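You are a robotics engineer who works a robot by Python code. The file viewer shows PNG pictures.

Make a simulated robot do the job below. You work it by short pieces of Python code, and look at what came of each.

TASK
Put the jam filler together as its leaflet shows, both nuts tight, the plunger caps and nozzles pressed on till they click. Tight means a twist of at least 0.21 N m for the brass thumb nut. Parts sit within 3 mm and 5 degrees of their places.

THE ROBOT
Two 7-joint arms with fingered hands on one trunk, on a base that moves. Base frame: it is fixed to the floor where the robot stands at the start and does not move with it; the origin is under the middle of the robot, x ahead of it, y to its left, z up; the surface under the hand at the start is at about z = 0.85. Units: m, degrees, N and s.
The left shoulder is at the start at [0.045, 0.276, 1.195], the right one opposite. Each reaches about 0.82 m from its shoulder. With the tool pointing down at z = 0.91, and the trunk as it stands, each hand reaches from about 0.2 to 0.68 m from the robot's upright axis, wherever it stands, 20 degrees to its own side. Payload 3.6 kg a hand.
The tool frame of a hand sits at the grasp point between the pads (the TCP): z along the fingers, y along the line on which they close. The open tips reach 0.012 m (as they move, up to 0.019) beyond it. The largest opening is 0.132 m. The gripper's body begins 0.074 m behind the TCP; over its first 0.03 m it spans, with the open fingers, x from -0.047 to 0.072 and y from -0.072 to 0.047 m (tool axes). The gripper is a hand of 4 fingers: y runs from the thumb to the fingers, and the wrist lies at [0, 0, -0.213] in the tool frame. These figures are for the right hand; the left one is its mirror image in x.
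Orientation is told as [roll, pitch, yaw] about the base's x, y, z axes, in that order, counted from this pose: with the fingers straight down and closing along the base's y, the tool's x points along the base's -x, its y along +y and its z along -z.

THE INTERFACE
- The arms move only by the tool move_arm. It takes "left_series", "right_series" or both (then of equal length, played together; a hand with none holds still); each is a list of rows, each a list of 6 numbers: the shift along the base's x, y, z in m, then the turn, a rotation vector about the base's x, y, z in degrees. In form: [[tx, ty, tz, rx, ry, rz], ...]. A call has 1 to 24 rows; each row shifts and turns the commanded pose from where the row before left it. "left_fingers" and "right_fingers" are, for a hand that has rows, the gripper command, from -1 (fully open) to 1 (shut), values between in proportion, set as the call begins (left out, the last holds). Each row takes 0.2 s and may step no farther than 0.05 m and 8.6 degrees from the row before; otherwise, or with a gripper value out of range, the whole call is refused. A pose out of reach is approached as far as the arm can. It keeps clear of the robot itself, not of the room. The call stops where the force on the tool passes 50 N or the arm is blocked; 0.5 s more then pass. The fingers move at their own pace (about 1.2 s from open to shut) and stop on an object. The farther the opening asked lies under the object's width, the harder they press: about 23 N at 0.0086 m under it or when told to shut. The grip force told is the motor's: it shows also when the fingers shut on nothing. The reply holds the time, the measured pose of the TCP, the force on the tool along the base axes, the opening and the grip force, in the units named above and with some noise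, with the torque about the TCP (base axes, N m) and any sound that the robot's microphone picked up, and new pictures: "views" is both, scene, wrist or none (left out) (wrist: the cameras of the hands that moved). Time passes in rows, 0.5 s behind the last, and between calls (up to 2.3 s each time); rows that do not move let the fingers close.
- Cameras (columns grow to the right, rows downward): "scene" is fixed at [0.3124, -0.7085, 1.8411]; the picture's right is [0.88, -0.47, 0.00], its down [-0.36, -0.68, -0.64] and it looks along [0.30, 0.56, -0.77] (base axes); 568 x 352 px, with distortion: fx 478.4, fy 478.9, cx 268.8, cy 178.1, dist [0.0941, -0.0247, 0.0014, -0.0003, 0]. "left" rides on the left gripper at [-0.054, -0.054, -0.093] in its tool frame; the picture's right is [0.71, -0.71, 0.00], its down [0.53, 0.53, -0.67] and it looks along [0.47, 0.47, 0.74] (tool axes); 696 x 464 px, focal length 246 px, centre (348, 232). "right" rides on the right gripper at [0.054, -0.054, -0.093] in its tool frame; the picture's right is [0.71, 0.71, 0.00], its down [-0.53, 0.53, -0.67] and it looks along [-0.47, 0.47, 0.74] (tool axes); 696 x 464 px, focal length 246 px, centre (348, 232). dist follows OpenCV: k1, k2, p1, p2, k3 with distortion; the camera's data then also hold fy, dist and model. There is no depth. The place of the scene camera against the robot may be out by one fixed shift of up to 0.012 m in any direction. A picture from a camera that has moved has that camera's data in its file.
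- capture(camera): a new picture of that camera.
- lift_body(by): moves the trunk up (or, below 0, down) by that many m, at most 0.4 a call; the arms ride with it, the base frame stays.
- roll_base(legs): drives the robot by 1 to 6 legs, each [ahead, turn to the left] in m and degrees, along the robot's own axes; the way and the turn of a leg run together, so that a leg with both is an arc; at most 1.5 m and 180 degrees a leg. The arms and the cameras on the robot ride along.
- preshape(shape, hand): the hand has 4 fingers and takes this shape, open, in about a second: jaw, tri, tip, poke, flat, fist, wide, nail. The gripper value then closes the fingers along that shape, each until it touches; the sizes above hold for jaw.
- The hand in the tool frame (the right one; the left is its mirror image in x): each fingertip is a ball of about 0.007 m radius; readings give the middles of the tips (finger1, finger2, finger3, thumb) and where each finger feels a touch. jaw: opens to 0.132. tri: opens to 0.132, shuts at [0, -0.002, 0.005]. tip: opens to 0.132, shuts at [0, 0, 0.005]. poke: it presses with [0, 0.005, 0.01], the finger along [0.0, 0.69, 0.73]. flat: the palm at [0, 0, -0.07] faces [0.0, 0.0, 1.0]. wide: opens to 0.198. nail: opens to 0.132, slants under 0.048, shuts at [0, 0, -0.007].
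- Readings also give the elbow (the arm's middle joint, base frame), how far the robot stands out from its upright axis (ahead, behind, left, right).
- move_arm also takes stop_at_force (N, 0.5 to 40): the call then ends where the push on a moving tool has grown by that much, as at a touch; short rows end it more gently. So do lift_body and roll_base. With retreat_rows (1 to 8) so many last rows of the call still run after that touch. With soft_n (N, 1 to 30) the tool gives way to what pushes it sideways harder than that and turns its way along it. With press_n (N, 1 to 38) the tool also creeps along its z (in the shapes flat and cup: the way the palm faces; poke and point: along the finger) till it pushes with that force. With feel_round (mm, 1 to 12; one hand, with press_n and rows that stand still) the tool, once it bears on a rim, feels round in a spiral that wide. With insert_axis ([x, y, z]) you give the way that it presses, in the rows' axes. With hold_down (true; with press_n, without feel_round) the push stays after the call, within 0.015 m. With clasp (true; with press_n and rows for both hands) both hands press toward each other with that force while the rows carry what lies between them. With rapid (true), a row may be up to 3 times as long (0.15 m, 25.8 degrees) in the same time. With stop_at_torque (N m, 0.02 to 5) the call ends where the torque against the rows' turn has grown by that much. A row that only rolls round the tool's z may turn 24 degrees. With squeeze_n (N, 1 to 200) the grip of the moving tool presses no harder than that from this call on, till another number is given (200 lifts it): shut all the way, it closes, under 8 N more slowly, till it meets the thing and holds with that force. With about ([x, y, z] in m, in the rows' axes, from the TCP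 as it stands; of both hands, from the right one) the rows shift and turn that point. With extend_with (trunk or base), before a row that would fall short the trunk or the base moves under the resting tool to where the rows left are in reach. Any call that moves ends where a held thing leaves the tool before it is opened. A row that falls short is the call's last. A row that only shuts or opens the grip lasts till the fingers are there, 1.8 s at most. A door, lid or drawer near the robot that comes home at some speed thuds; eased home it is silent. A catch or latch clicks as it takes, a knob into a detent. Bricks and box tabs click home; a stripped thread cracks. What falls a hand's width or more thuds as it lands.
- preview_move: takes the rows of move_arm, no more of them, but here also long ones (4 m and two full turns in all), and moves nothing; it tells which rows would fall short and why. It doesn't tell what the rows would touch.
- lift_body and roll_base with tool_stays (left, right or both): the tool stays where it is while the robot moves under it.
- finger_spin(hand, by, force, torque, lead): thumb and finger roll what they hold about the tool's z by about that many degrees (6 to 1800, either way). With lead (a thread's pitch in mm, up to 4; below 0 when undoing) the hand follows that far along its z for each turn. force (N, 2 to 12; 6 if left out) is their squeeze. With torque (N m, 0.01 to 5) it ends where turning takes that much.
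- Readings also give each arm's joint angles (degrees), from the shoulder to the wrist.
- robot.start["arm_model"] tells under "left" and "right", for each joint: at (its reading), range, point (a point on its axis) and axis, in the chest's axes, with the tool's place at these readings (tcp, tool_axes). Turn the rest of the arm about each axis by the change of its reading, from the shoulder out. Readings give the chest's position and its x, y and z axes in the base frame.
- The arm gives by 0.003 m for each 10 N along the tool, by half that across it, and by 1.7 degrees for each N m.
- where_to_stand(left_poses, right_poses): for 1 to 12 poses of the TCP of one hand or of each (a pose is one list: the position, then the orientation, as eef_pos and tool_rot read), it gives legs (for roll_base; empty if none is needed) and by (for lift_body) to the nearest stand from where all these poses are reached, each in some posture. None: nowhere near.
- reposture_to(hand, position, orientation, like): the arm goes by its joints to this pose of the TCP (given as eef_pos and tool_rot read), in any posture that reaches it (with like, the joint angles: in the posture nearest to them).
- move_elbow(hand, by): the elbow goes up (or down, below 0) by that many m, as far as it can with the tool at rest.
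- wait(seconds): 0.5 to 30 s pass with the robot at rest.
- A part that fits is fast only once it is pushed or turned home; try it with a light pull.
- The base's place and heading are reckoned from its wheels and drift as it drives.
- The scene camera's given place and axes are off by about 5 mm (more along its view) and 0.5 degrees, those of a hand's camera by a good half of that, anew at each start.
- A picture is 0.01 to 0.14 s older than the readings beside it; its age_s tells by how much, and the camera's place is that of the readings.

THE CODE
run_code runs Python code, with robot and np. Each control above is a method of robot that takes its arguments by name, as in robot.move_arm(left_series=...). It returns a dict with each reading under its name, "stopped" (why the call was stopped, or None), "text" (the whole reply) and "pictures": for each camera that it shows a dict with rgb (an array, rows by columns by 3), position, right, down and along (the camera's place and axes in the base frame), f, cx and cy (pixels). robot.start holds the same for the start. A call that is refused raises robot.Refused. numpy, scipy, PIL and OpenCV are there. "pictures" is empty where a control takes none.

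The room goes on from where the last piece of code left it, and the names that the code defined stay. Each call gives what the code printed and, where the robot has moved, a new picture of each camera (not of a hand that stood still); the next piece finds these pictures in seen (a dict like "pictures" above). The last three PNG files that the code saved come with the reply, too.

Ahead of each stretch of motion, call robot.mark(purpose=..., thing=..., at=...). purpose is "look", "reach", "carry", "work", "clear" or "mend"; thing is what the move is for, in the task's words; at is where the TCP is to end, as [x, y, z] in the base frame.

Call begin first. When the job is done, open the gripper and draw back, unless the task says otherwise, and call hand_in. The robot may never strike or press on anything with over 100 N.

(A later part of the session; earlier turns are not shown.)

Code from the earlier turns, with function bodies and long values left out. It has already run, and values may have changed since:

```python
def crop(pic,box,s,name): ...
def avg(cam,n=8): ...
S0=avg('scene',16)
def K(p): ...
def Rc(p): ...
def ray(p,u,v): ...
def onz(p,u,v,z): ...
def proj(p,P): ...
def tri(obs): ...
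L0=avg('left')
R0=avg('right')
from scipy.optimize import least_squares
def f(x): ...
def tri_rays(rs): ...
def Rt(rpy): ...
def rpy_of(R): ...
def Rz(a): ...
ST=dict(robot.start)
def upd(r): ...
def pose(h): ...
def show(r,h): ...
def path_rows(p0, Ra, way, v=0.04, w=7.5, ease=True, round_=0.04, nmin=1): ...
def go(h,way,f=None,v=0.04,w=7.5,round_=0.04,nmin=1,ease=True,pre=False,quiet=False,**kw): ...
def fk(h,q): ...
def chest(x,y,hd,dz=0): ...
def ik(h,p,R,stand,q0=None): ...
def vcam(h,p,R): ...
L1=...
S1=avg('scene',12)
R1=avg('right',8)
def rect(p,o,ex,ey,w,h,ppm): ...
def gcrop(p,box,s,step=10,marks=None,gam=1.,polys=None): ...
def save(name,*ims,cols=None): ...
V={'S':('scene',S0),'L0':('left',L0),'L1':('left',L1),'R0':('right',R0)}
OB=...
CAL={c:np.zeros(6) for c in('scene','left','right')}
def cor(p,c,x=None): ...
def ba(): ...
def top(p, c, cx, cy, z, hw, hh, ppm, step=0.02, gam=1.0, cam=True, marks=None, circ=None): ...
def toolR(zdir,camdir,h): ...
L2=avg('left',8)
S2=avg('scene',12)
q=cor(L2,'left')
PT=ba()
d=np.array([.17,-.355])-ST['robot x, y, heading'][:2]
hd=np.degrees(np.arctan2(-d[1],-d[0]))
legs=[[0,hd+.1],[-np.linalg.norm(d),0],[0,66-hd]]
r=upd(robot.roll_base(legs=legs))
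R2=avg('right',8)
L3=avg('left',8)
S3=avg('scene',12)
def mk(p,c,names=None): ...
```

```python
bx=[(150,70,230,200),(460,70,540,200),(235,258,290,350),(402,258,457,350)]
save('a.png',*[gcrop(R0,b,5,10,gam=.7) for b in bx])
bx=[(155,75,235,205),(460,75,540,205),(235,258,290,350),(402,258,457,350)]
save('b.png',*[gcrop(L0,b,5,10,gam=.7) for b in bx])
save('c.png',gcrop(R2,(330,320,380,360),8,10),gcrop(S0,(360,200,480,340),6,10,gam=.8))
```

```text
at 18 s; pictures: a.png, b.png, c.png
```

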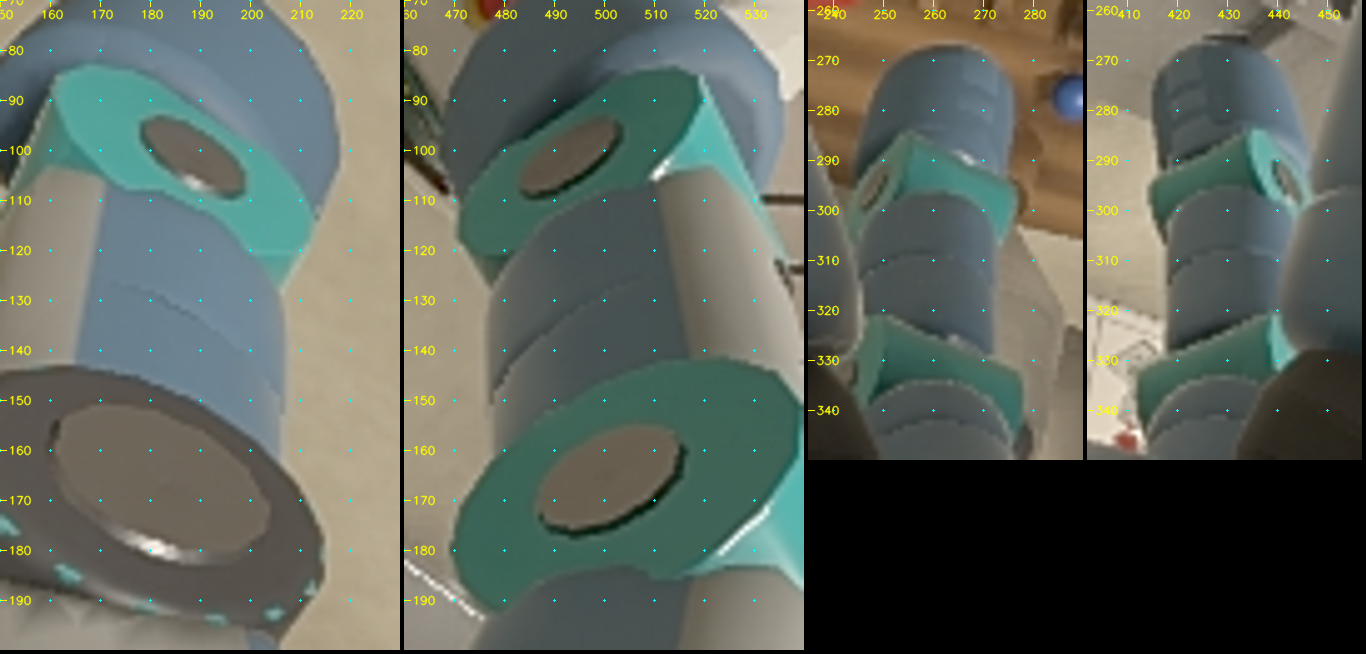

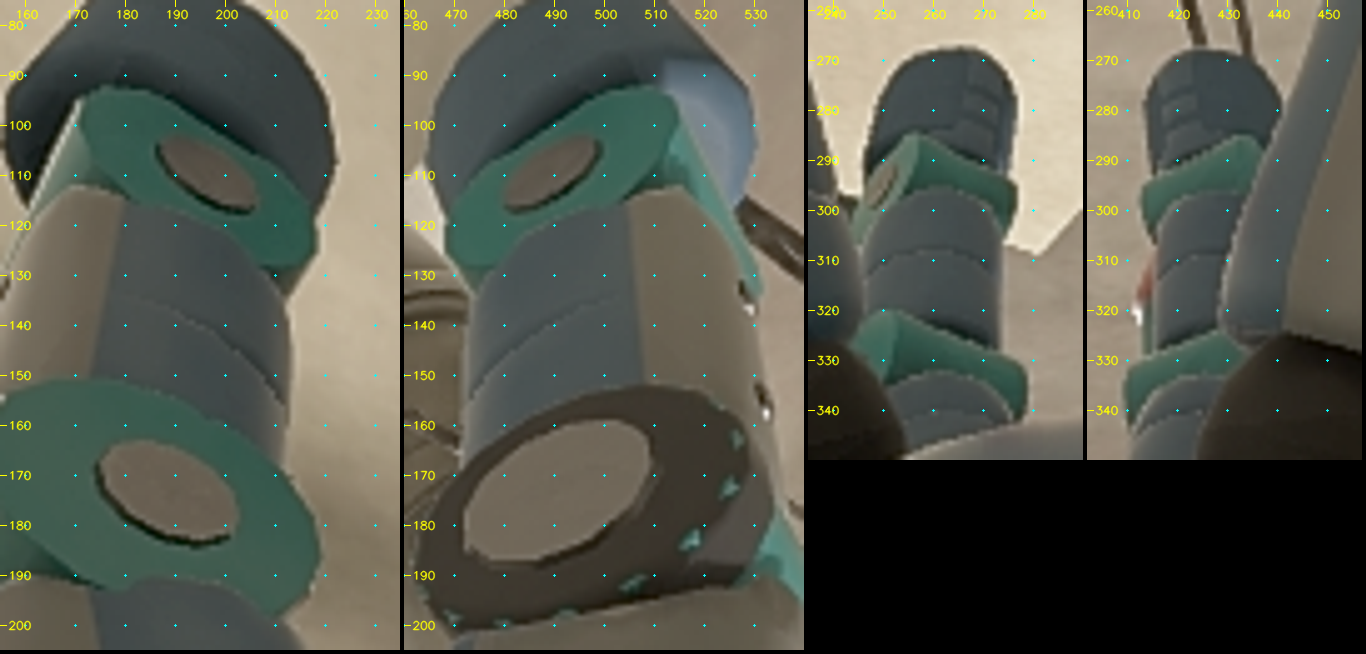

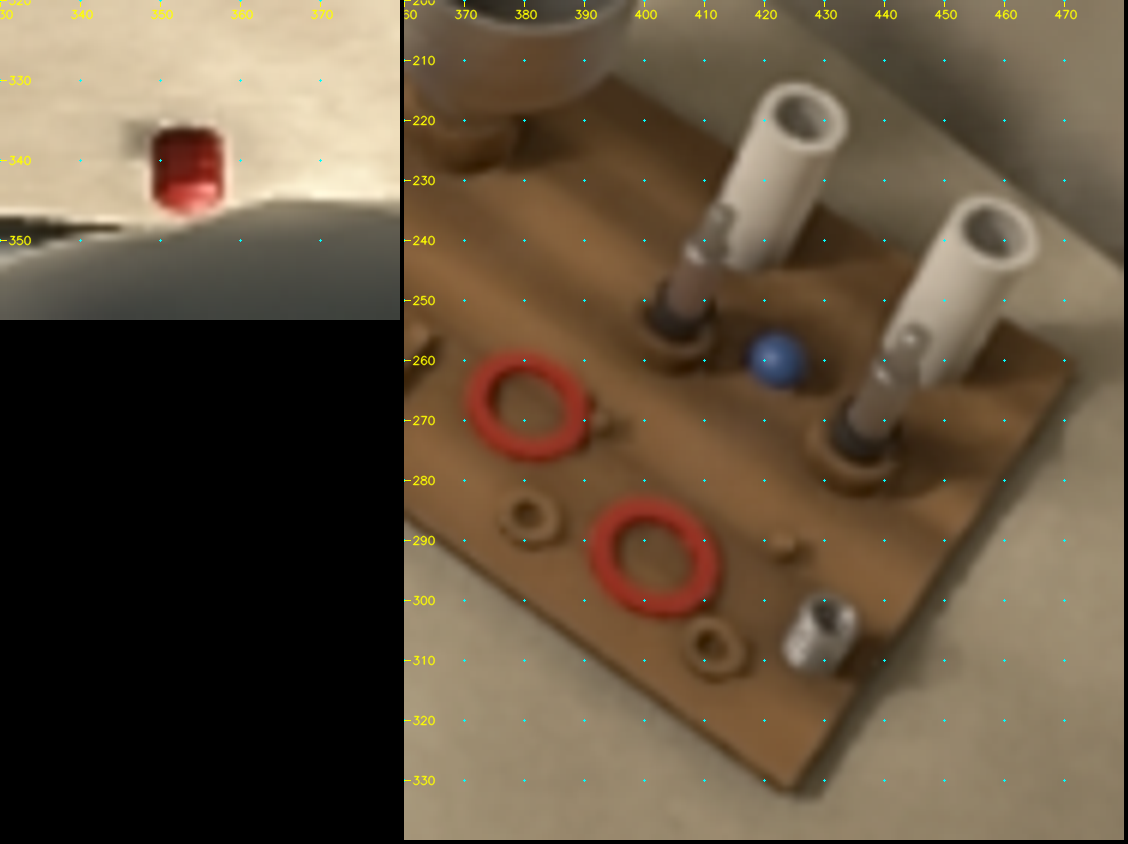

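```python
ODO={0:np.zeros(3),1:np.zeros(3)};STAND=1
for p in(S0,S1,S2,S3,L0,L1,L2,R0,R1): p['st']=0
for p in(R2,L3): p['st']=1
for p in(S0,S1,S2,S3): p['cam']='scene'
for p in(L0,L1,L2,L3): p['cam']='left'
for p in(R0,R1,R2): p['cam']='right'
def avg(cam,n=6):
    ps=[robot.capture(camera=cam)['pictures'][cam] for i in range(n)]
    p=dict(ps[-1]); p['rgb']=np.clip(np.mean([q['rgb'].astype(float) for q in ps],0)+.5,0,255).astype(np.uint8)
    p['cam']=cam;p['st']=0 if cam=='scene' else STAND;return p
def Wc(p,cal=None,odo=None):
    q=cor(p,p['cam'],None if cal is None else cal[p['cam']]);o=(odo or ODO)[p['st']];R=Rz(np.degrees(o[2]))
    q['position']=R@q['position']+[o[0],o[1],0]
    for k in('right','down','along'): q[k]=R@q[k]
    return q
def toO(P,R=None):
    o=ODO[STAND];Q=Rz(-np.degrees(o[2]));P=Q@(np.array(P,float)-[o[0],o[1],0])
    return P if R is None else (P,Q@R)
def toW(P,R=None):
    o=ODO[STAND];Q=Rz(np.degrees(o[2]));P=Q@np.array(P,float)+[o[0],o[1],0]
    return P if R is None else (P,Q@R)
tl=np.radians(41.95);s2=2**-.5
MNT={'right':(np.array([.0539,-.0539,-.0929]),np.array([[s2,s2,0],[-s2*np.cos(tl),s2*np.cos(tl),-np.sin(tl)],[-s2*np.sin(tl),s2*np.sin(tl),np.cos(tl)]]).T),
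     'left':(np.array([-.0539,-.0539,-.0929]),np.array([[s2,-s2,0],[s2*np.cos(tl),s2*np.cos(tl),-np.sin(tl)],[s2*np.sin(tl),s2*np.sin(tl),np.cos(tl)]]).T)}
def Tcam(h,x=None):
    C=MNT[h][1];return cor(dict(position=MNT[h][0],right=C[:,0],down=C[:,1],along=C[:,2],f=R0['f'],cx=348.,cy=232.),h,x)
print(R0['f'],L0['f'])
V={'S':S0,'L0':L0,'L1':L1,'L2':L2,'R0':R0,'R2':R2,'L3':L3}
def ob(v,**k):
    for n,uv in k.items(): OB.setdefault(n,{})[v]=uv
ob('R2',nut1=(386.4,132.2),nut2=(358.4,67.5),noz1=(233.9,54.1),lBR=(321,113.5),pBR=(448.5,83.5),pFR=(608.5,121.7),pBL=(385,237.7),sock=(442,193),spigR=(560.3,178.3),cap2=(353.3,341.2))
ob('L3',pFL=(193.8,58.2),bFL=(296.3,38),bFR=(345.5,170),b1=(330.4,89.1),b2=(341.6,125.6),sock=(355.3,57.3),studR=(368,154.7),spigL=(287.3,112.7),nut1=(365.7,48.7),nut2=(379.7,62.7),ball1=(389,104.3),noz1=(423,19.7),lBR=(378.5,16.5),trayA=(369,127),pl2=(424,144),pl1=(426.5,130.6),bBR=(357,146.3),pBR=(361,107.5),ring1=(387.8,139.5),ring2=(388,157.8))
ob('S',b1=(186.7,207.2),b2=(200.3,222.3),sock=(224.5,197.6),studR=(212.6,231.7),pBL=(209.7,166.3),pBR=(271.7,229),bBR=(227.3,236.7),pl1=(413.2,235.5),pl2=(444.8,255.8),ring1=(381,267.4),ring2=(401.5,292.5))
ob('R0',studR=(444,257.5),pBR=(366.5,260.3),bBR=(421,248.3))
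OB['cap2']['S']=(115.8,88.4)
FING={'right':[((1,-1,0),(493.0,101.4)),((1,-1,1),(188.6,101.3)),((1,1,1),(442,294.6)),((-1,-1,0),(248.5,294.9))],
      'left':[((-1,-1,0),(196.6,109.6)),((-1,-1,1),(489.4,109.7)),((-1,1,1),(249.5,294.7))]}
FD=np.array([.074,.006,-.012,.074])
def ba(verbose=True,only=None):
    global FD,PT
    names=[n for n in OB if len(OB[n])>1]
    P0=[PT[n] if n in PT else tri([(Wc(V[v]),*uv) for v,uv in OB[n].items()])[0] for n in names]
    cs=['scene','left','right'];sg=np.r_[[.01]*3,[.007]*3,[.0025]*3,[.004]*3,[.0025]*3,[.004]*3]
    ks=[k for k in ODO if k>0];n0=22+3*len(ks)
    idx={v:[i for i,n in enumerate(names) if v in OB[n]] for v in V};idx={v:i for v,i in idx.items() if i}
    uvs={v:np.array([OB[names[i]][v] for i in idx[v]]) for v in idx}
    def un(x):
        cal={c:x[6*i:6*i+6] for i,c in enumerate(cs)};odo={0:np.zeros(3)};odo.update({k:x[22+3*i:25+3*i] for i,k in enumerate(ks)})
        return cal,odo,x[18:22],x[n0:].reshape(-1,3)
    def fres(cal,fd):
        res=[]
        for h in FING:
            T=Tcam(h,cal[h]);rr=fd[0] if h=='right' else fd[3]
            for (a,b,sw),uv in FING[h]:
                P=[a*fd[1],b*rr,fd[2]] if sw else [a*rr,b*fd[1],fd[2]]
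                res.append(proj(T,P)[0]-uv)
        return np.ravel(res)
    def f(x):
        cal,odo,fd,P=un(x);res=[x[:18]/sg,x[22:n0]/.1,fres(cal,fd)/.6,[(fd[0]-fd[3])/.0005]]
        for v in idx: res.append(((proj(Wc(V[v],cal,odo),P[idx[v]])-uvs[v])/(.3 if V[v]['cam']=='scene' else .5)).ravel())
        return np.concatenate(res)
    r=least_squares(f,np.r_[np.concatenate([CAL[c] for c in cs]),FD,np.ravel([ODO[k] for k in ks]),np.ravel(P0)],x_scale=.001,loss='soft_l1',f_scale=2)
    cal,odo,FD,P=un(r.x);CAL.update(cal);ODO.update(odo);PT=dict(PT);PT.update({n:P[i] for i,n in enumerate(names)})
    for c in cs: print(c,CAL[c][:3]*1000,np.degrees(CAL[c][3:]))
    for k in ks: print('odo',k,ODO[k][:2],np.degrees(ODO[k][2]))
    if verbose: print('fing',FD,np.round(fres(CAL,FD),1))
    for n in names:
        e={v:np.round(proj(Wc(V[v]),PT[n])[0]-uv,1).tolist() for v,uv in OB[n].items()}
        if verbose or (only and n in only): print(n,PT[n],{v:a for v,a in e.items() if max(map(abs,a))>.6})
ba()
```

```text
246.4 246.4
scene [ 4.9416 -4.7247  1.443 ] [-0.735   0.4561  0.4109]
left [1.7661 1.182  2.0402] [ 0.2854 -0.0937 -0.2057]
right [1.5506 1.8075 4.4766] [0.0346 0.1707 0.2146]
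odo 1 [-0.0031  0.0044] -1.5646758092920805
fing [ 0.0679  0.0066 -0.0137  0.0678] [ 0.2 -0.4  0.3  0.3 -0.8 -0.2 -0.7  0.4  0.1 -0.6 -0.1  0.2  0.6  0.8]
nut1 [ 0.6668 -0.0792  0.8641] {}
nut2 [ 0.7316 -0.1312  0.864 ] {}
lBR [ 0.7551 -0.0658  0.8555] {'R0': [0.1, 0.9]}
lBL [0.6704 0.3437 0.8557] {}
pFL [0.3514 0.0466 0.8668] {}
studL [0.4525 0.0202 0.9366] {'L0': [-0.8, -0.9]}
spigL [ 0.3942 -0.0192  0.8948] {'L2': [0.1, 0.7]}
gs1 [0.6296 0.5622 0.8689] {}
gs2 [0.7838 0.5802 0.8795] {}
gb1 [0.6817 0.5703 0.8707] {}
gb2 [0.734  0.5751 0.8756] {}
y1 [0.6958 0.5051 0.8727] {}
y2 [0.7485 0.5115 0.8766] {}
knob [0.3298 0.2966 0.8843] {}
ball1 [ 0.7796 -0.2455  0.8689] {}
noz1 [ 0.8491 -0.1014  0.9154] {}
trayA [ 0.6802 -0.2416  0.8551] {}
spr1 [ 0.7224 -0.2607  0.8885] {}
tabA [0.1764 0.5403 0.8515] {'R0': [-0.4, 0.7]}
cap1 [ 0.9211 -0.0963  0.861 ] {}
cap2 [0.4526 0.518  0.8608] {}
spigR [ 0.4173 -0.1259  0.8933] {}
pFR [ 0.404  -0.2043  0.8655] {}
bFL [0.4244 0.0317 0.9061] {'L0': [0.3, -0.7], 'S': [-0.6, -0.7]}
bFR [ 0.4654 -0.1611  0.9058] {'L3': [0.7, 0.3]}
pBR [ 0.6259 -0.1589  0.8646] {'R0': [1.3, 0.2]}
pBL [0.5748 0.0938 0.8643] {}
sock [ 0.5576 -0.0419  0.8957] {}
b1 [ 0.4631 -0.0322  0.9067] {}
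b2 [ 0.4746 -0.087   0.9064] {}
studR [ 0.4849 -0.1405  0.9357] {'L3': [-0.6, 0.7]}
pl2 [ 0.8878 -0.4344  0.9487] {}
pl1 [ 0.86   -0.366   0.9528] {'L3': [-0.9, 0.8]}
bBR [ 0.5128 -0.1519  0.9053] {'R0': [-0.3, 0.8]}
ring1 [ 0.7968 -0.3638  0.86  ] {}
ring2 [ 0.7986 -0.4338  0.8607] {}
at 18 s; pictures: none, as the robot has not moved
```

```python
def fw(w): return float(np.clip(1-2*w/.132,-1,1))
def wpose(h): return toW(*pose(h))
def D(yaw): return Rt([0,0,yaw])
def mv(h,way,w=None,**kw):
    ww=[(toO(p),None) if R is None else toO(p,R) for p,R in way]
    if 'wv' in kw: kw['w']=kw.pop('wv')
    r=go(h,ww,f=None if w is None else fw(w),quiet=True,**kw)
    if not kw.get('pre'): wshow(r,h)
    return r
def wshow(r,h):
    p,R=wpose(h)
    print('t=%.1f'%r['clock'],'stop:',r['stopped'],'| W',p,np.round(rpy_of(R),1),'F',r[h+'_ft_force'],'M',r[h+'_moment'],'w',r[h+'_gripper_width'],'g',r[h+'_grip_force'])
    known=('clock','left_','right_','trunk travel','robot x','stands out','chest ','left joints allow','right joints allow')
    for l in r['text'].split('\n'):
        if not l.startswith(known): print('   >',l)
    for k in r:
        if 'touch' in k and k.startswith(h): print('   ',k,r[k])
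def mark(purpose,thing,at): robot.mark(purpose=purpose,thing=thing,at=[round(float(a),4) for a in toO(at)])
def go2(h,way,f=None,v=0.04,wv=7.5,round_=0.04,nmin=1,ease=True,pre=False,p0=None,**kw):
    p,R=pose(h) if p0 is None else p0;rows=path_rows(p,R,way,v,wv,ease,round_,nmin)
    if pre:
        t=robot.preview_move(**{h+'_series':rows[:24].tolist()})['text'];print(len(rows),'rows;',t.split('\n')[0]);return t.startswith('every')
    for i in range(0,len(rows),24):
        a={h+'_series':rows[i:i+24].tolist()}
        if f is not None and i==0: a[h+'_fingers']=float(f)
        r=upd(robot.move_arm(**a,**kw))
        if r['stopped']: break
    return r
def campose(h,p=None):
    p=p or robot.capture(camera=h)['pictures'][h]
    C=Rc(p);u,s,vt=np.linalg.svd(C);C=u@vt;R=C@MNT[h][1].T
    return np.array(p['position'])-R@MNT[h][0],R
def mv(h,way,w=None,**kw):
    ww=[(toO(p),None) if R is None else toO(p,R) for p,R in way]
    r=go2(h,ww,f=None if w is None else fw(w),p0=campose(h),**kw)
    if not kw.get('pre'): wshow(r,h)
    return r
print(campose('right')[0],pose('right')[0],rpy_of(campose('right')[1]),ST['right_tool_rot'])
Sw=Wc(S0)
for z in(.94,.945,.95): print(onz(Sw,426.2,219.7,z),onz(Sw,458,238.8,z))
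print('wall',[onz(Wc(R0),u,v,0) for u,v in[(0,300),(68,265)]],[onz(Wc(L3),u,v,0) for u,v in[(405,157),(460,168),(690,215)]])
way=[([.915,-.346,1.0],D(66))]
way=[([.87,-.27,1.07],D(67)),([.915,-.346,1.0],D(66))]
if mv('right',way,pre=True):
    mark('reach','barrel',[.915,-.346,.93])
    r=mv('right',way,w=.056,round_=.08)
    R3=avg('right');print(toW(campose('right')[0]))
```

```text
[ 0.7428 -0.0876  1.1102] [ 0.7433 -0.0867  1.1101] [ 0.0544  0.1846 69.4027] [0.1, 0.2, 69.5]
[ 0.9193 -0.3425  0.94  ] [ 0.9465 -0.4129  0.94  ]
[ 0.916  -0.3445  0.945 ] [ 0.943  -0.4146  0.945 ]
[ 0.9127 -0.3466  0.95  ] [ 0.9395 -0.4162  0.95  ]
wall [array([ 3.8019, -1.2668,  0.    ]), array([ 2.8282, -0.9321,  0.    ])] [array([ 4.4196, -3.7558,  0.    ]), array([-45.5125,  42.362 ,   0.    ]), array([-1.0021,  1.2576,  0.    ])]
10 rows; every row is in reach
t=20.4 stop: None | W [ 0.9129 -0.3477  1.001 ] [ 0.  -0.3 66.1] F [-0.5, -0.2, 0.2] M [-0.02, -0.02, 0.01] w 0.0563 g 0.0
[ 0.9122 -0.3477  1.    ]
at 20 s; pictures: scene, right
```

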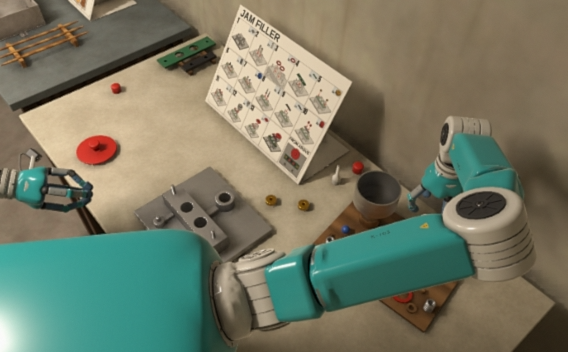

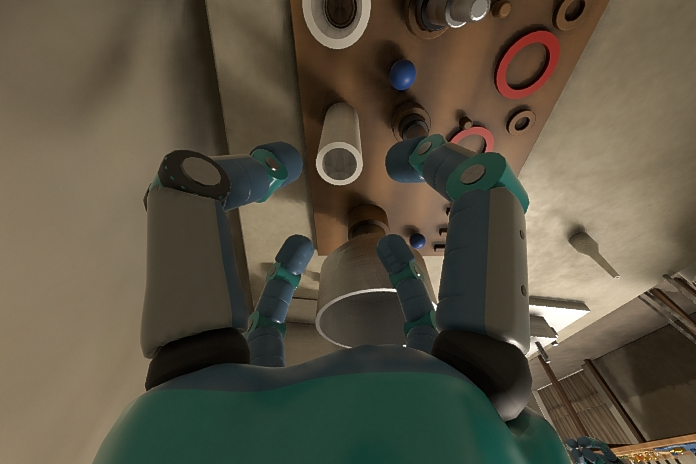

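```python
from scipy.ndimage import map_coordinates,gaussian_filter
def circ(c,r,n=72,a0=0,a1=360):
    a=np.radians(np.linspace(a0,a1,n));return np.array(c)+r*np.stack([np.cos(a),np.sin(a),0*a],1)
def edgepts(p,c,r,srch=3.,n=90,a0=0,a1=360,pol=0,chan=None,thr=4):
    q=Wc(p);im=p['rgb'].astype(float)
    ims=[gaussian_filter(im[...,k],.6) for k in range(3)] if chan is None else [gaussian_filter(im@np.array(chan,float),.6)]
    U=proj(q,circ(c,r,n,a0,a1));U2=proj(q,circ(c,r*1.02,n,a0,a1));T=proj(q,circ(c,r,n,a0+1,a1+1))-U
    N=np.stack([T[:,1],-T[:,0]],1);N/=np.linalg.norm(N,axis=1)[:,None];N*=np.sign(((U2-U)*N).sum(1))[:,None]
    s=np.arange(-srch-.5,srch+.51,.1);out=[]
    for u,nn in zip(U,N):
        P=u+s[:,None]*nn-.5
        if P.min()<1 or P[:,0].max()>im.shape[1]-2 or P[:,1].max()>im.shape[0]-2: continue
        g=np.array([np.gradient(map_coordinates(i,[P[:,1],P[:,0]],order=3,prefilter=False),.1) for i in ims])
        m=np.sqrt((g**2).mean(0)) if pol==0 else pol*g.mean(0)
        j=np.argmax(m)
        if 2<j<len(s)-3 and m[j]>thr: out.append(u+s[j]*nn)
    return np.array(out)
def fitc(p,c,r,fix='z',it=(4,2.5,1.5),**kw):
    c=np.array(c,float);q=Wc(p)
    for sr in it:
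        E=edgepts(p,c,r,sr,**kw)
        rays=np.array([ray(q,*e)[1] for e in E]);o=q['position']
        def un(x): return (np.array([x[0],x[1],c[2]]),x[2]) if fix=='z' else (x,r) if fix=='r' else (np.array([x[0],x[1],c[2]]),r)
        def f(x):
            cc,rr=un(x);P=o+rays*((cc[2]-o[2])/rays[:,2])[:,None];return (np.linalg.norm(P[:,:2]-cc[:2],axis=1)-rr)*1000
        s=least_squares(f,[c[0],c[1],r] if fix=='z' else c if fix=='r' else c[:2],loss='cauchy',f_scale=.25,x_scale=.001);c,r=un(s.x)
    return c,r,len(E),float(np.median(np.abs(s.fun)).round(2))
def ov(p,cs,pad=25,s=None,gam=.8,pts=None):
    q=Wc(p);pl=[proj(q,circ(c,r)) for c,r in cs];A=np.vstack(pl);h,w=p['rgb'].shape[:2]
    box=(max(0,int(A[:,0].min()-pad)),max(0,int(A[:,1].min()-pad)),min(w,int(A[:,0].max()+pad)),min(h,int(A[:,1].max()+pad)))
    s=s or min(10,650/max(box[2]-box[0],box[3]-box[1]))
    return gcrop(p,box,s,10,polys=pl,gam=gam,marks=None if pts is None else proj(q,pts))
q=Wc(R3)
c=onz(q,339.5,163.5,.943);a=fitc(R3,c,.0138,pol=-1);b=fitc(R3,c,.0102,pol=1);print(a,b)
print(tri([(q,*proj(q,a[0])[0]),(Sw,426.2,219.7)]))
r2=fitc(R3,onz(q,527,64,.862),.0222,pol=-1,chan=[1,-1,0]);r2i=fitc(R3,r2[0],.0155,pol=1,chan=[1,-1,0]);print(r2,r2i)
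save('a.png',ov(R3,[a[:2],b[:2],([a[0][0],a[0][1],.858],a[1])]),ov(R3,[r2[:2],r2i[:2]]))
save('b.png',gcrop(R3,(280,0,620,270),4,10,marks=proj(q,np.array([PT[n] for n in('ball1','ring1','ring2','pl1','pl2','nut1','nut2')]))))
```

```text
(array([ 0.9146, -0.3441,  0.943 ]), np.float64(0.015161600687679595), 88, 0.06) (array([ 0.9146, -0.3442,  0.943 ]), np.float64(0.0112164702284098), 90, 0.06)
(array([ 0.9151, -0.3453,  0.9462]), [[-0.2, 0.4], [0.1, 0.1]])
(array([ 0.7937, -0.435 ,  0.862 ]), np.float64(0.02227322006087378), 90, 0.05) (array([ 0.7937, -0.4351,  0.862 ]), np.float64(0.015461379412611016), 90, 0.06)
at 20 s; pictures: a.png, b.png
```

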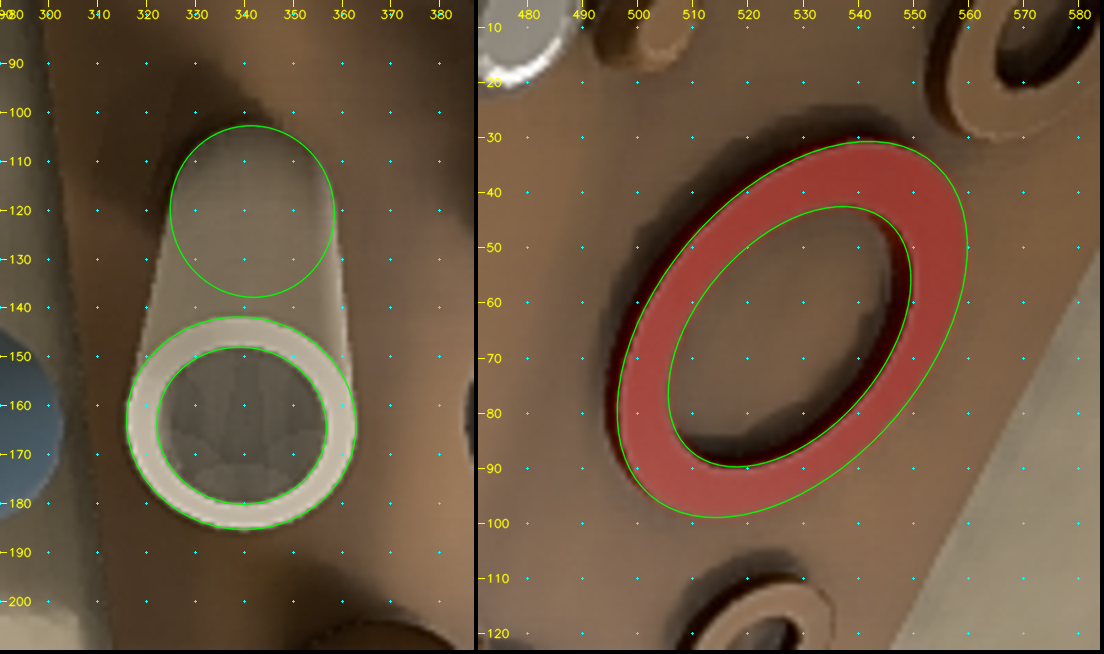

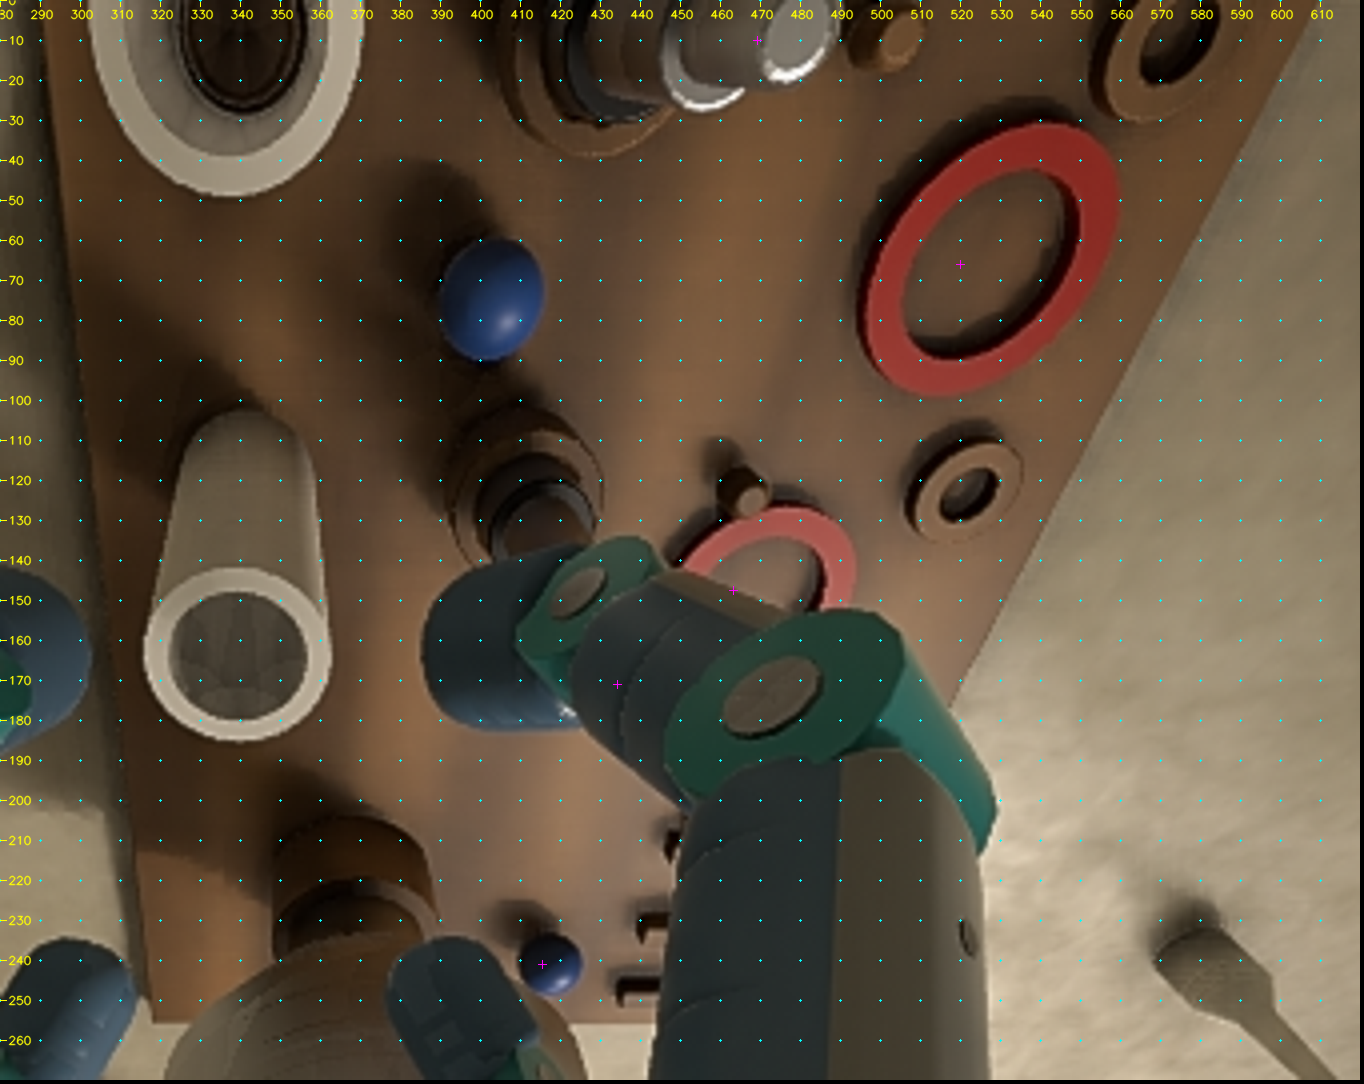

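```python
V['R3']=R3
def cuv(p,c): return tuple(proj(Wc(p),c)[0])
b2=fitc(R3,onz(q,337,5,.943),.0152,pol=-1);print(b2)
ob('R3',ring2=cuv(R3,r2[0]),bar1=cuv(R3,a[0]),bar2=cuv(R3,b2[0]),pl2=(479,9.5),ball1=(417.5,241.1),ball2=(403,74.6),sr1=(522.3,122.6),peg1=(467.8,124.6),peg2=(505,9.5))
for n,uv,rr,z in(('bar1',(426.2,219.7),.013,.945),('bar2',(458,238.8),.013,.945)):
    f1=fitc(S0,onz(Sw,*uv,z),.0105,pol=1,it=(2,1.5));print(n,f1,cuv(S0,f1[0]));OB[n]['S']=cuv(S0,f1[0])
for n in('ring1','ring2'):
    f1=fitc(S0,PT[n],.0222,pol=-1,chan=[1,-1.5,0],it=(2,1.5));f2=fitc(S0,PT[n],.0155,pol=1,chan=[1,-1.5,0],it=(2,1.5));print(n,f1,f2,cuv(S0,f1[0]),cuv(S0,f2[0]))
    OB[n]['S']=cuv(S0,(f1[0]+f2[0])/2)
ob('S',ball2=(422.2,260),sr1=(381,285.9))
ba()
```

```text
(array([ 0.9414, -0.4149,  0.943 ]), np.float64(0.015138871633574285), 48, 0.04)
bar1 (array([ 0.9162, -0.3448,  0.945 ]), np.float64(0.00971578730896799), 86, 0.03) (np.float64(426.36424812359223), np.float64(219.7273339289689))
bar2 (array([ 0.9432, -0.4148,  0.945 ]), np.float64(0.010116538285408677), 84, 0.03) (np.float64(458.1495980032155), np.float64(238.86481660791335))
ring1 (array([ 0.7957, -0.3638,  0.86  ]), np.float64(0.023140720483427916), 90, 0.21) (array([ 0.796, -0.364,  0.86 ]), np.float64(0.013409375327156506), 90, 0.21) (np.float64(380.5792271676908), np.float64(267.6697490023561)) (np.float64(380.7435847255313), np.float64(267.71086527661623))
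ring2 (array([ 0.7983, -0.4346,  0.8607]), np.float64(0.023268090125744854), 90, 0.25) (array([ 0.7982, -0.4347,  0.8607]), np.float64(0.01366574446891833), 90, 0.2) (np.float64(401.5618633670068), np.float64(292.9503556286298)) (np.float64(401.553786325182), np.float64(293.0070292393105))
scene [ 5.7579 -3.4734  2.6882] [-0.6865  0.402   0.4722]
left [1.7031 0.6905 1.8342] [ 0.1462 -0.0682 -0.1793]
right [1.4237 1.4665 4.4703] [0.011  0.2235 0.2896]
odo 1 [-0.0032  0.0042] -1.514990724483447
fing [ 0.0681  0.0067 -0.0133  0.0681] [ 0.2 -0.5  0.3  0.5 -0.6 -0.3 -0.7  0.5  0.1 -0.5 -0.1  0.1  0.6  0.6]
nut1 [ 0.6663 -0.0794  0.8644] {}
nut2 [ 0.7311 -0.1313  0.8643] {}
lBR [ 0.7546 -0.0659  0.8558] {'R0': [0.1, 0.9]}
lBL [0.6703 0.3442 0.8553] {}
pFL [0.3513 0.0467 0.8669] {'L2': [-0.1, 0.7]}
studL [0.4525 0.0202 0.9367] {'L0': [-0.9, -1.1]}
spigL [ 0.3941 -0.0191  0.895 ] {'L2': [0.1, 0.9]}
gs1 [0.6297 0.5635 0.8683] {}
gs2 [0.7846 0.5825 0.8779] {}
gb1 [0.682  0.5717 0.87  ] {}
gb2 [0.7344 0.5769 0.8745] {}
y1 [0.6959 0.5061 0.8721] {}
y2 [0.7493 0.514  0.8748] {}
knob [0.3298 0.2959 0.8856] {}
ball1 [ 0.7781 -0.2462  0.8698] {}
noz1 [ 0.8486 -0.1015  0.9156] {}
trayA [ 0.6794 -0.2417  0.8556] {}
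spr1 [ 0.7217 -0.2609  0.8888] {}
tabA [0.1768 0.5389 0.8534] {'R0': [-0.4, 0.7]}
cap1 [ 0.92   -0.0968  0.8614] {}
cap2 [0.4525 0.5171 0.8619] {}
spigR [ 0.4171 -0.1259  0.8935] {}
pFR [ 0.4036 -0.2043  0.8658] {}
bFL [0.4245 0.0316 0.9062] {'L0': [0.2, -1.0]}
bFR [ 0.4651 -0.1611  0.906 ] {'L3': [0.7, 0.2]}
pBR [ 0.6255 -0.1589  0.8647] {'L3': [-0.1, -0.8], 'R0': [1.3, 0.2]}
pBL [0.5745 0.0937 0.8646] {}
sock [ 0.5573 -0.0419  0.896 ] {}
b1 [ 0.463  -0.0323  0.9068] {}
b2 [ 0.4743 -0.087   0.9066] {}
studR [ 0.4846 -0.1406  0.9359] {'L3': [-0.5, 0.7]}
pl2 [ 0.8851 -0.4353  0.9508] {'L3': [0.0, 0.8]}
pl1 [ 0.8586 -0.3662  0.9533] {'L3': [-1.0, 0.8]}
bBR [ 0.5125 -0.152   0.9056] {'R0': [-0.3, 0.8]}
ring1 [ 0.7947 -0.364   0.8605] {}
ring2 [ 0.7952 -0.4347  0.8638] {'L3': [0.7, 0.5]}
bar1 [ 0.9151 -0.3448  0.945 ] {}
bar2 [ 0.9415 -0.4145  0.9452] {}
ball2 [ 0.8839 -0.3962  0.871 ] {}
sr1 [ 0.7661 -0.4019  0.865 ] {}
at 20 s; pictures: none, as the robot has not moved
```

```python
def grip(h,w=0,sq=20,n=1,**kw):
    r=upd(robot.move_arm(**{h+'_series':[[0]*6]*n,h+'_fingers':fw(w)},squeeze_n=sq,**kw));wshow(r,h);return r
p=np.r_[PT['bar1'][:2],.934]
r=mv('right',[([p[0],p[1],.975],D(66)),(p,D(66))],v=.02,round_=.01)
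print(toW(campose('right')[0]))
R4=avg('right',3)
r=grip('right',0,15)
print(r['text'])
R5=avg('right',3)
save('a.png',gcrop(R4,(240,100,460,320),3),gcrop(R5,(240,100,460,320),3))
```

```text
t=22.4 stop: None | W [ 0.9166 -0.3433  0.9358] [-0.1  0.  65.8] F [0.6, 1.1, -0.5] M [-0.01, -0.01, -0.02] w 0.0563 g 0.0
[ 0.9151 -0.3445  0.9349]
t=24.5 stop: None | W [ 0.9167 -0.3433  0.9356] [-0.1  0.  65.8] F [-0.1, 0.0, -0.2] M [-0.02, -0.03, 0.0] w 0.0264 g 15.0
    right_touch [[0.0154, -0.0005, 0.0051], [0.0, 0.0133, 0.0054], [-0.0148, 0.0003, 0.0053], [0.0001, -0.0162, 0.0036]]
clock: 24.5
left_eef_pos: [0.2765, 0.0241, 1.019]
left_tool_rot: [-56.5, 39.8, 96.3]
left_ft_force: [-0.5, 0.4, -0.5]
left_mean force: [-0.07, -0.12, -0.16]
left_moment: [-0.01, -0.05, 0.03]
left_gripper_width: 0.0058
left_grip_force: 0.0
left_shape: jaw
left_fingertips: [[-0.0106, 0.0008, 0.0053], [-0.0001, 0.0108, 0.0053], [0.0101, -0.0002, 0.0045], [0.0002, -0.0101, 0.0061]]
left_joint angles: [105.8, 63.1, -123.9, 124.2, -125.1, -19.4, 73.9]
left_elbow: [-0.1283, 0.0658, 1.3011]
right_eef_pos: [0.9288, -0.3231, 0.9356]
right_tool_rot: [-0.1, 0.0, 67.3]
right_ft_force: [-0.1, 0.0, -0.2]
right_mean force: [-0.06, 0.16, 0.14]
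right_moment: [-0.02, -0.03, 0.0]
right_gripper_width: 0.0264
right_grip_force: 15.0
right_shape: jaw
right_fingertips: [[0.0182, 0.0, 0.0048], [-0.0005, 0.0167, 0.0045], [-0.0177, -0.0002, 0.0045], [0.0002, -0.0196, 0.0036]]
right_touch: [[0.0154, -0.0005, 0.0051], [0.0, 0.0133, 0.0054], [-0.0148, 0.0003, 0.0053], [0.0001, -0.0162, 0.0036]]
right_joint angles: [37.0, 114.0, -69.0, 92.9, -65.3, 59.6, 77.8]
right_elbow: [0.7605, -0.5204, 1.2846]
right joints allow a turn about the tool's z of: [90.0, -250.0]
trunk travel left (down, up): [-0.449, 0.227]
robot x, y, heading: [0.2051, -0.3526, 69.7]
stands out: [0.479, 0.258, 0.534, 0.741]
chest position: [0.2083, -0.349, 1.1748]
chest axes: [[0.3509, 0.9362, -0.0212], [-0.9364, 0.351, 0.0001], [0.0075, 0.0198, 0.9998]]
at 25 s; pictures: scene, right, a.png
```

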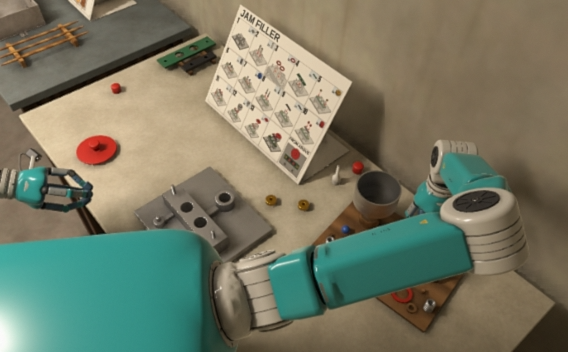

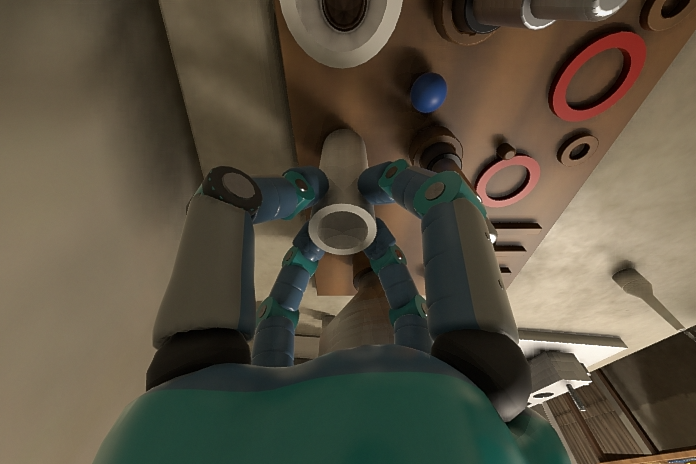

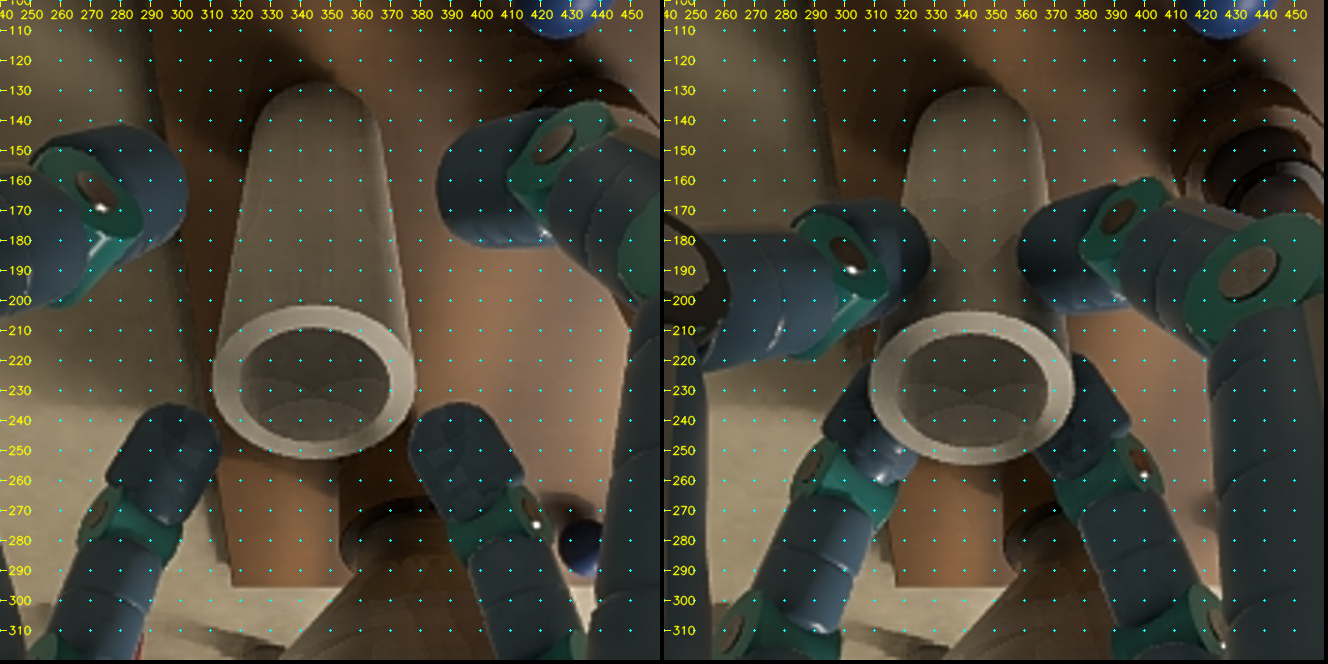

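```python
V['R4']=R4;q=Wc(R4)
f1=fitc(R4,PT['bar1'],.015,pol=-1);f2=fitc(R4,PT['bar1'],.011,pol=1);print(f1,f2)
g1=fitc(R4,PT['ring1']+[0,0,.003],.022,pol=-1,chan=[1,-1,0]);g2=fitc(R4,PT['ring2'],.022,pol=-1,chan=[1,-1,0]);print(g1,g2)
ob('R4',bar1=cuv(R4,f2[0]),ring1=cuv(R4,g1[0]),ring2=cuv(R4,g2[0]))
ba(False,['bar1','ring1','ring2','b1','b2'])
p=np.r_[PT['bar1'][:2],.934];b=PT['b1']
way=[([p[0]-.001,p[1],1.03],D(66)),([.86,-.31,1.085],D(72)),([.62,-.13,1.07],D(125)),([b[0],b[1],1.04],D(146)),([b[0],b[1],1.005],D(146))]
if mv('right',way,pre=True):
    mark('carry','barrel',[b[0],b[1],.945])
    r=mv('right',way,round_=.05)
    R6=avg('right');L4=avg('left');print(toW(campose('right')[0]))
```

```text
(array([ 0.9151, -0.3457,  0.945 ]), np.float64(0.014774318347711712), 89, 0.05) (array([ 0.9151, -0.3457,  0.945 ]), np.float64(0.01099210441970465), 90, 0.05)
(array([ 0.792 , -0.364 ,  0.8635]), np.float64(0.022436835732958925), 33, 0.06) (array([ 0.7945, -0.4348,  0.8638]), np.float64(0.022075850298520702), 90, 0.06)
scene [ 5.9266 -3.0047  3.4366] [-0.6663  0.3848  0.4941]
left [1.6725 0.6127 1.7797] [ 0.1112 -0.0547 -0.169 ]
right [1.3332 1.4231 4.6274] [0.0105 0.2621 0.3282]
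odo 1 [-0.0033  0.0042] -1.5037282608131117
b1 [ 0.4629 -0.0322  0.9069] {}
b2 [ 0.4743 -0.087   0.9067] {}
ring1 [ 0.7924 -0.364   0.8637] {'L3': [0.7, 0.6]}
ring2 [ 0.7949 -0.4345  0.864 ] {'L3': [0.7, 0.5]}
bar1 [ 0.9149 -0.3443  0.9437] {}
19 rows; every row is in reach
t=28.8 stop: None | W [ 0.4671 -0.0334  1.0066] [  0.1  -0.1 146.2] F [0.3, -0.2, -0.2] M [-0.02, 0.0, 0.0] w 0.0266 g 14.6
    right_touch [[0.0143, -0.0002, 0.006], [0.0005, 0.0132, 0.0048], [-0.0152, 0.0004, 0.0056], [0.0004, -0.0159, 0.004]]
[ 0.4675 -0.0308  1.0076]
at 29 s; pictures: scene, right
```

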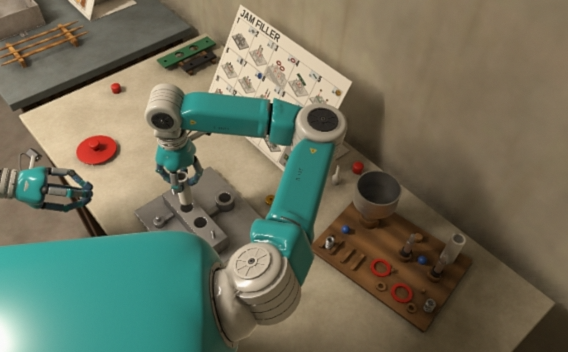

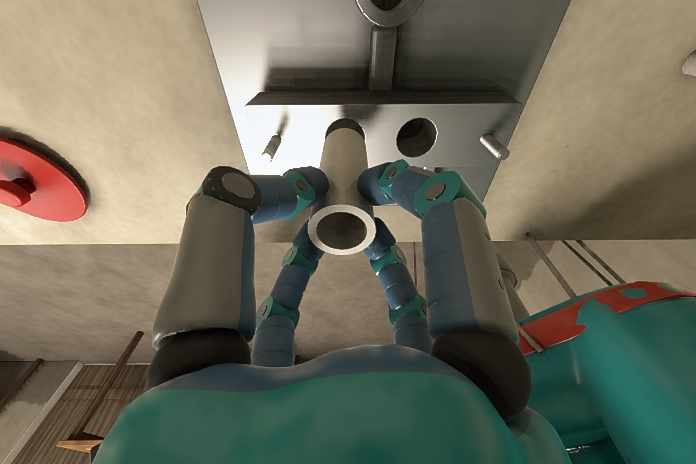

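```python
print(proj(Wc(R6),np.array([PT[n] for n in('b1','b2','studL','studR','bBR','sock')])))
save('a.png',gcrop(R6,(235,0,535,200),5,10,marks=mk(R6,'right')*0-99,gam=.8,polys=[proj(Wc(R6),circ(PT[n],.0155)) for n in('b1','b2')]))
save('b.png',gcrop(L4,(280,20,440,180),7,10,gam=.7,polys=[proj(Wc(L4),circ(PT[n],.0155)) for n in('b1','b2')]))
print(L4['position']-L3['position'],L4['along']-L3['along'])
```

```text
[[345.2406 141.8401]
 [416.5116 140.8249]
 [268.0875 159.3142]
 [503.4292 157.577 ]
 [521.0192 105.9821]
 [392.594  -22.4625]]
[-0.0017  0.0005 -0.0008] [-0.0011 -0.0007  0.0003]
at 29 s; pictures: a.png, b.png
```

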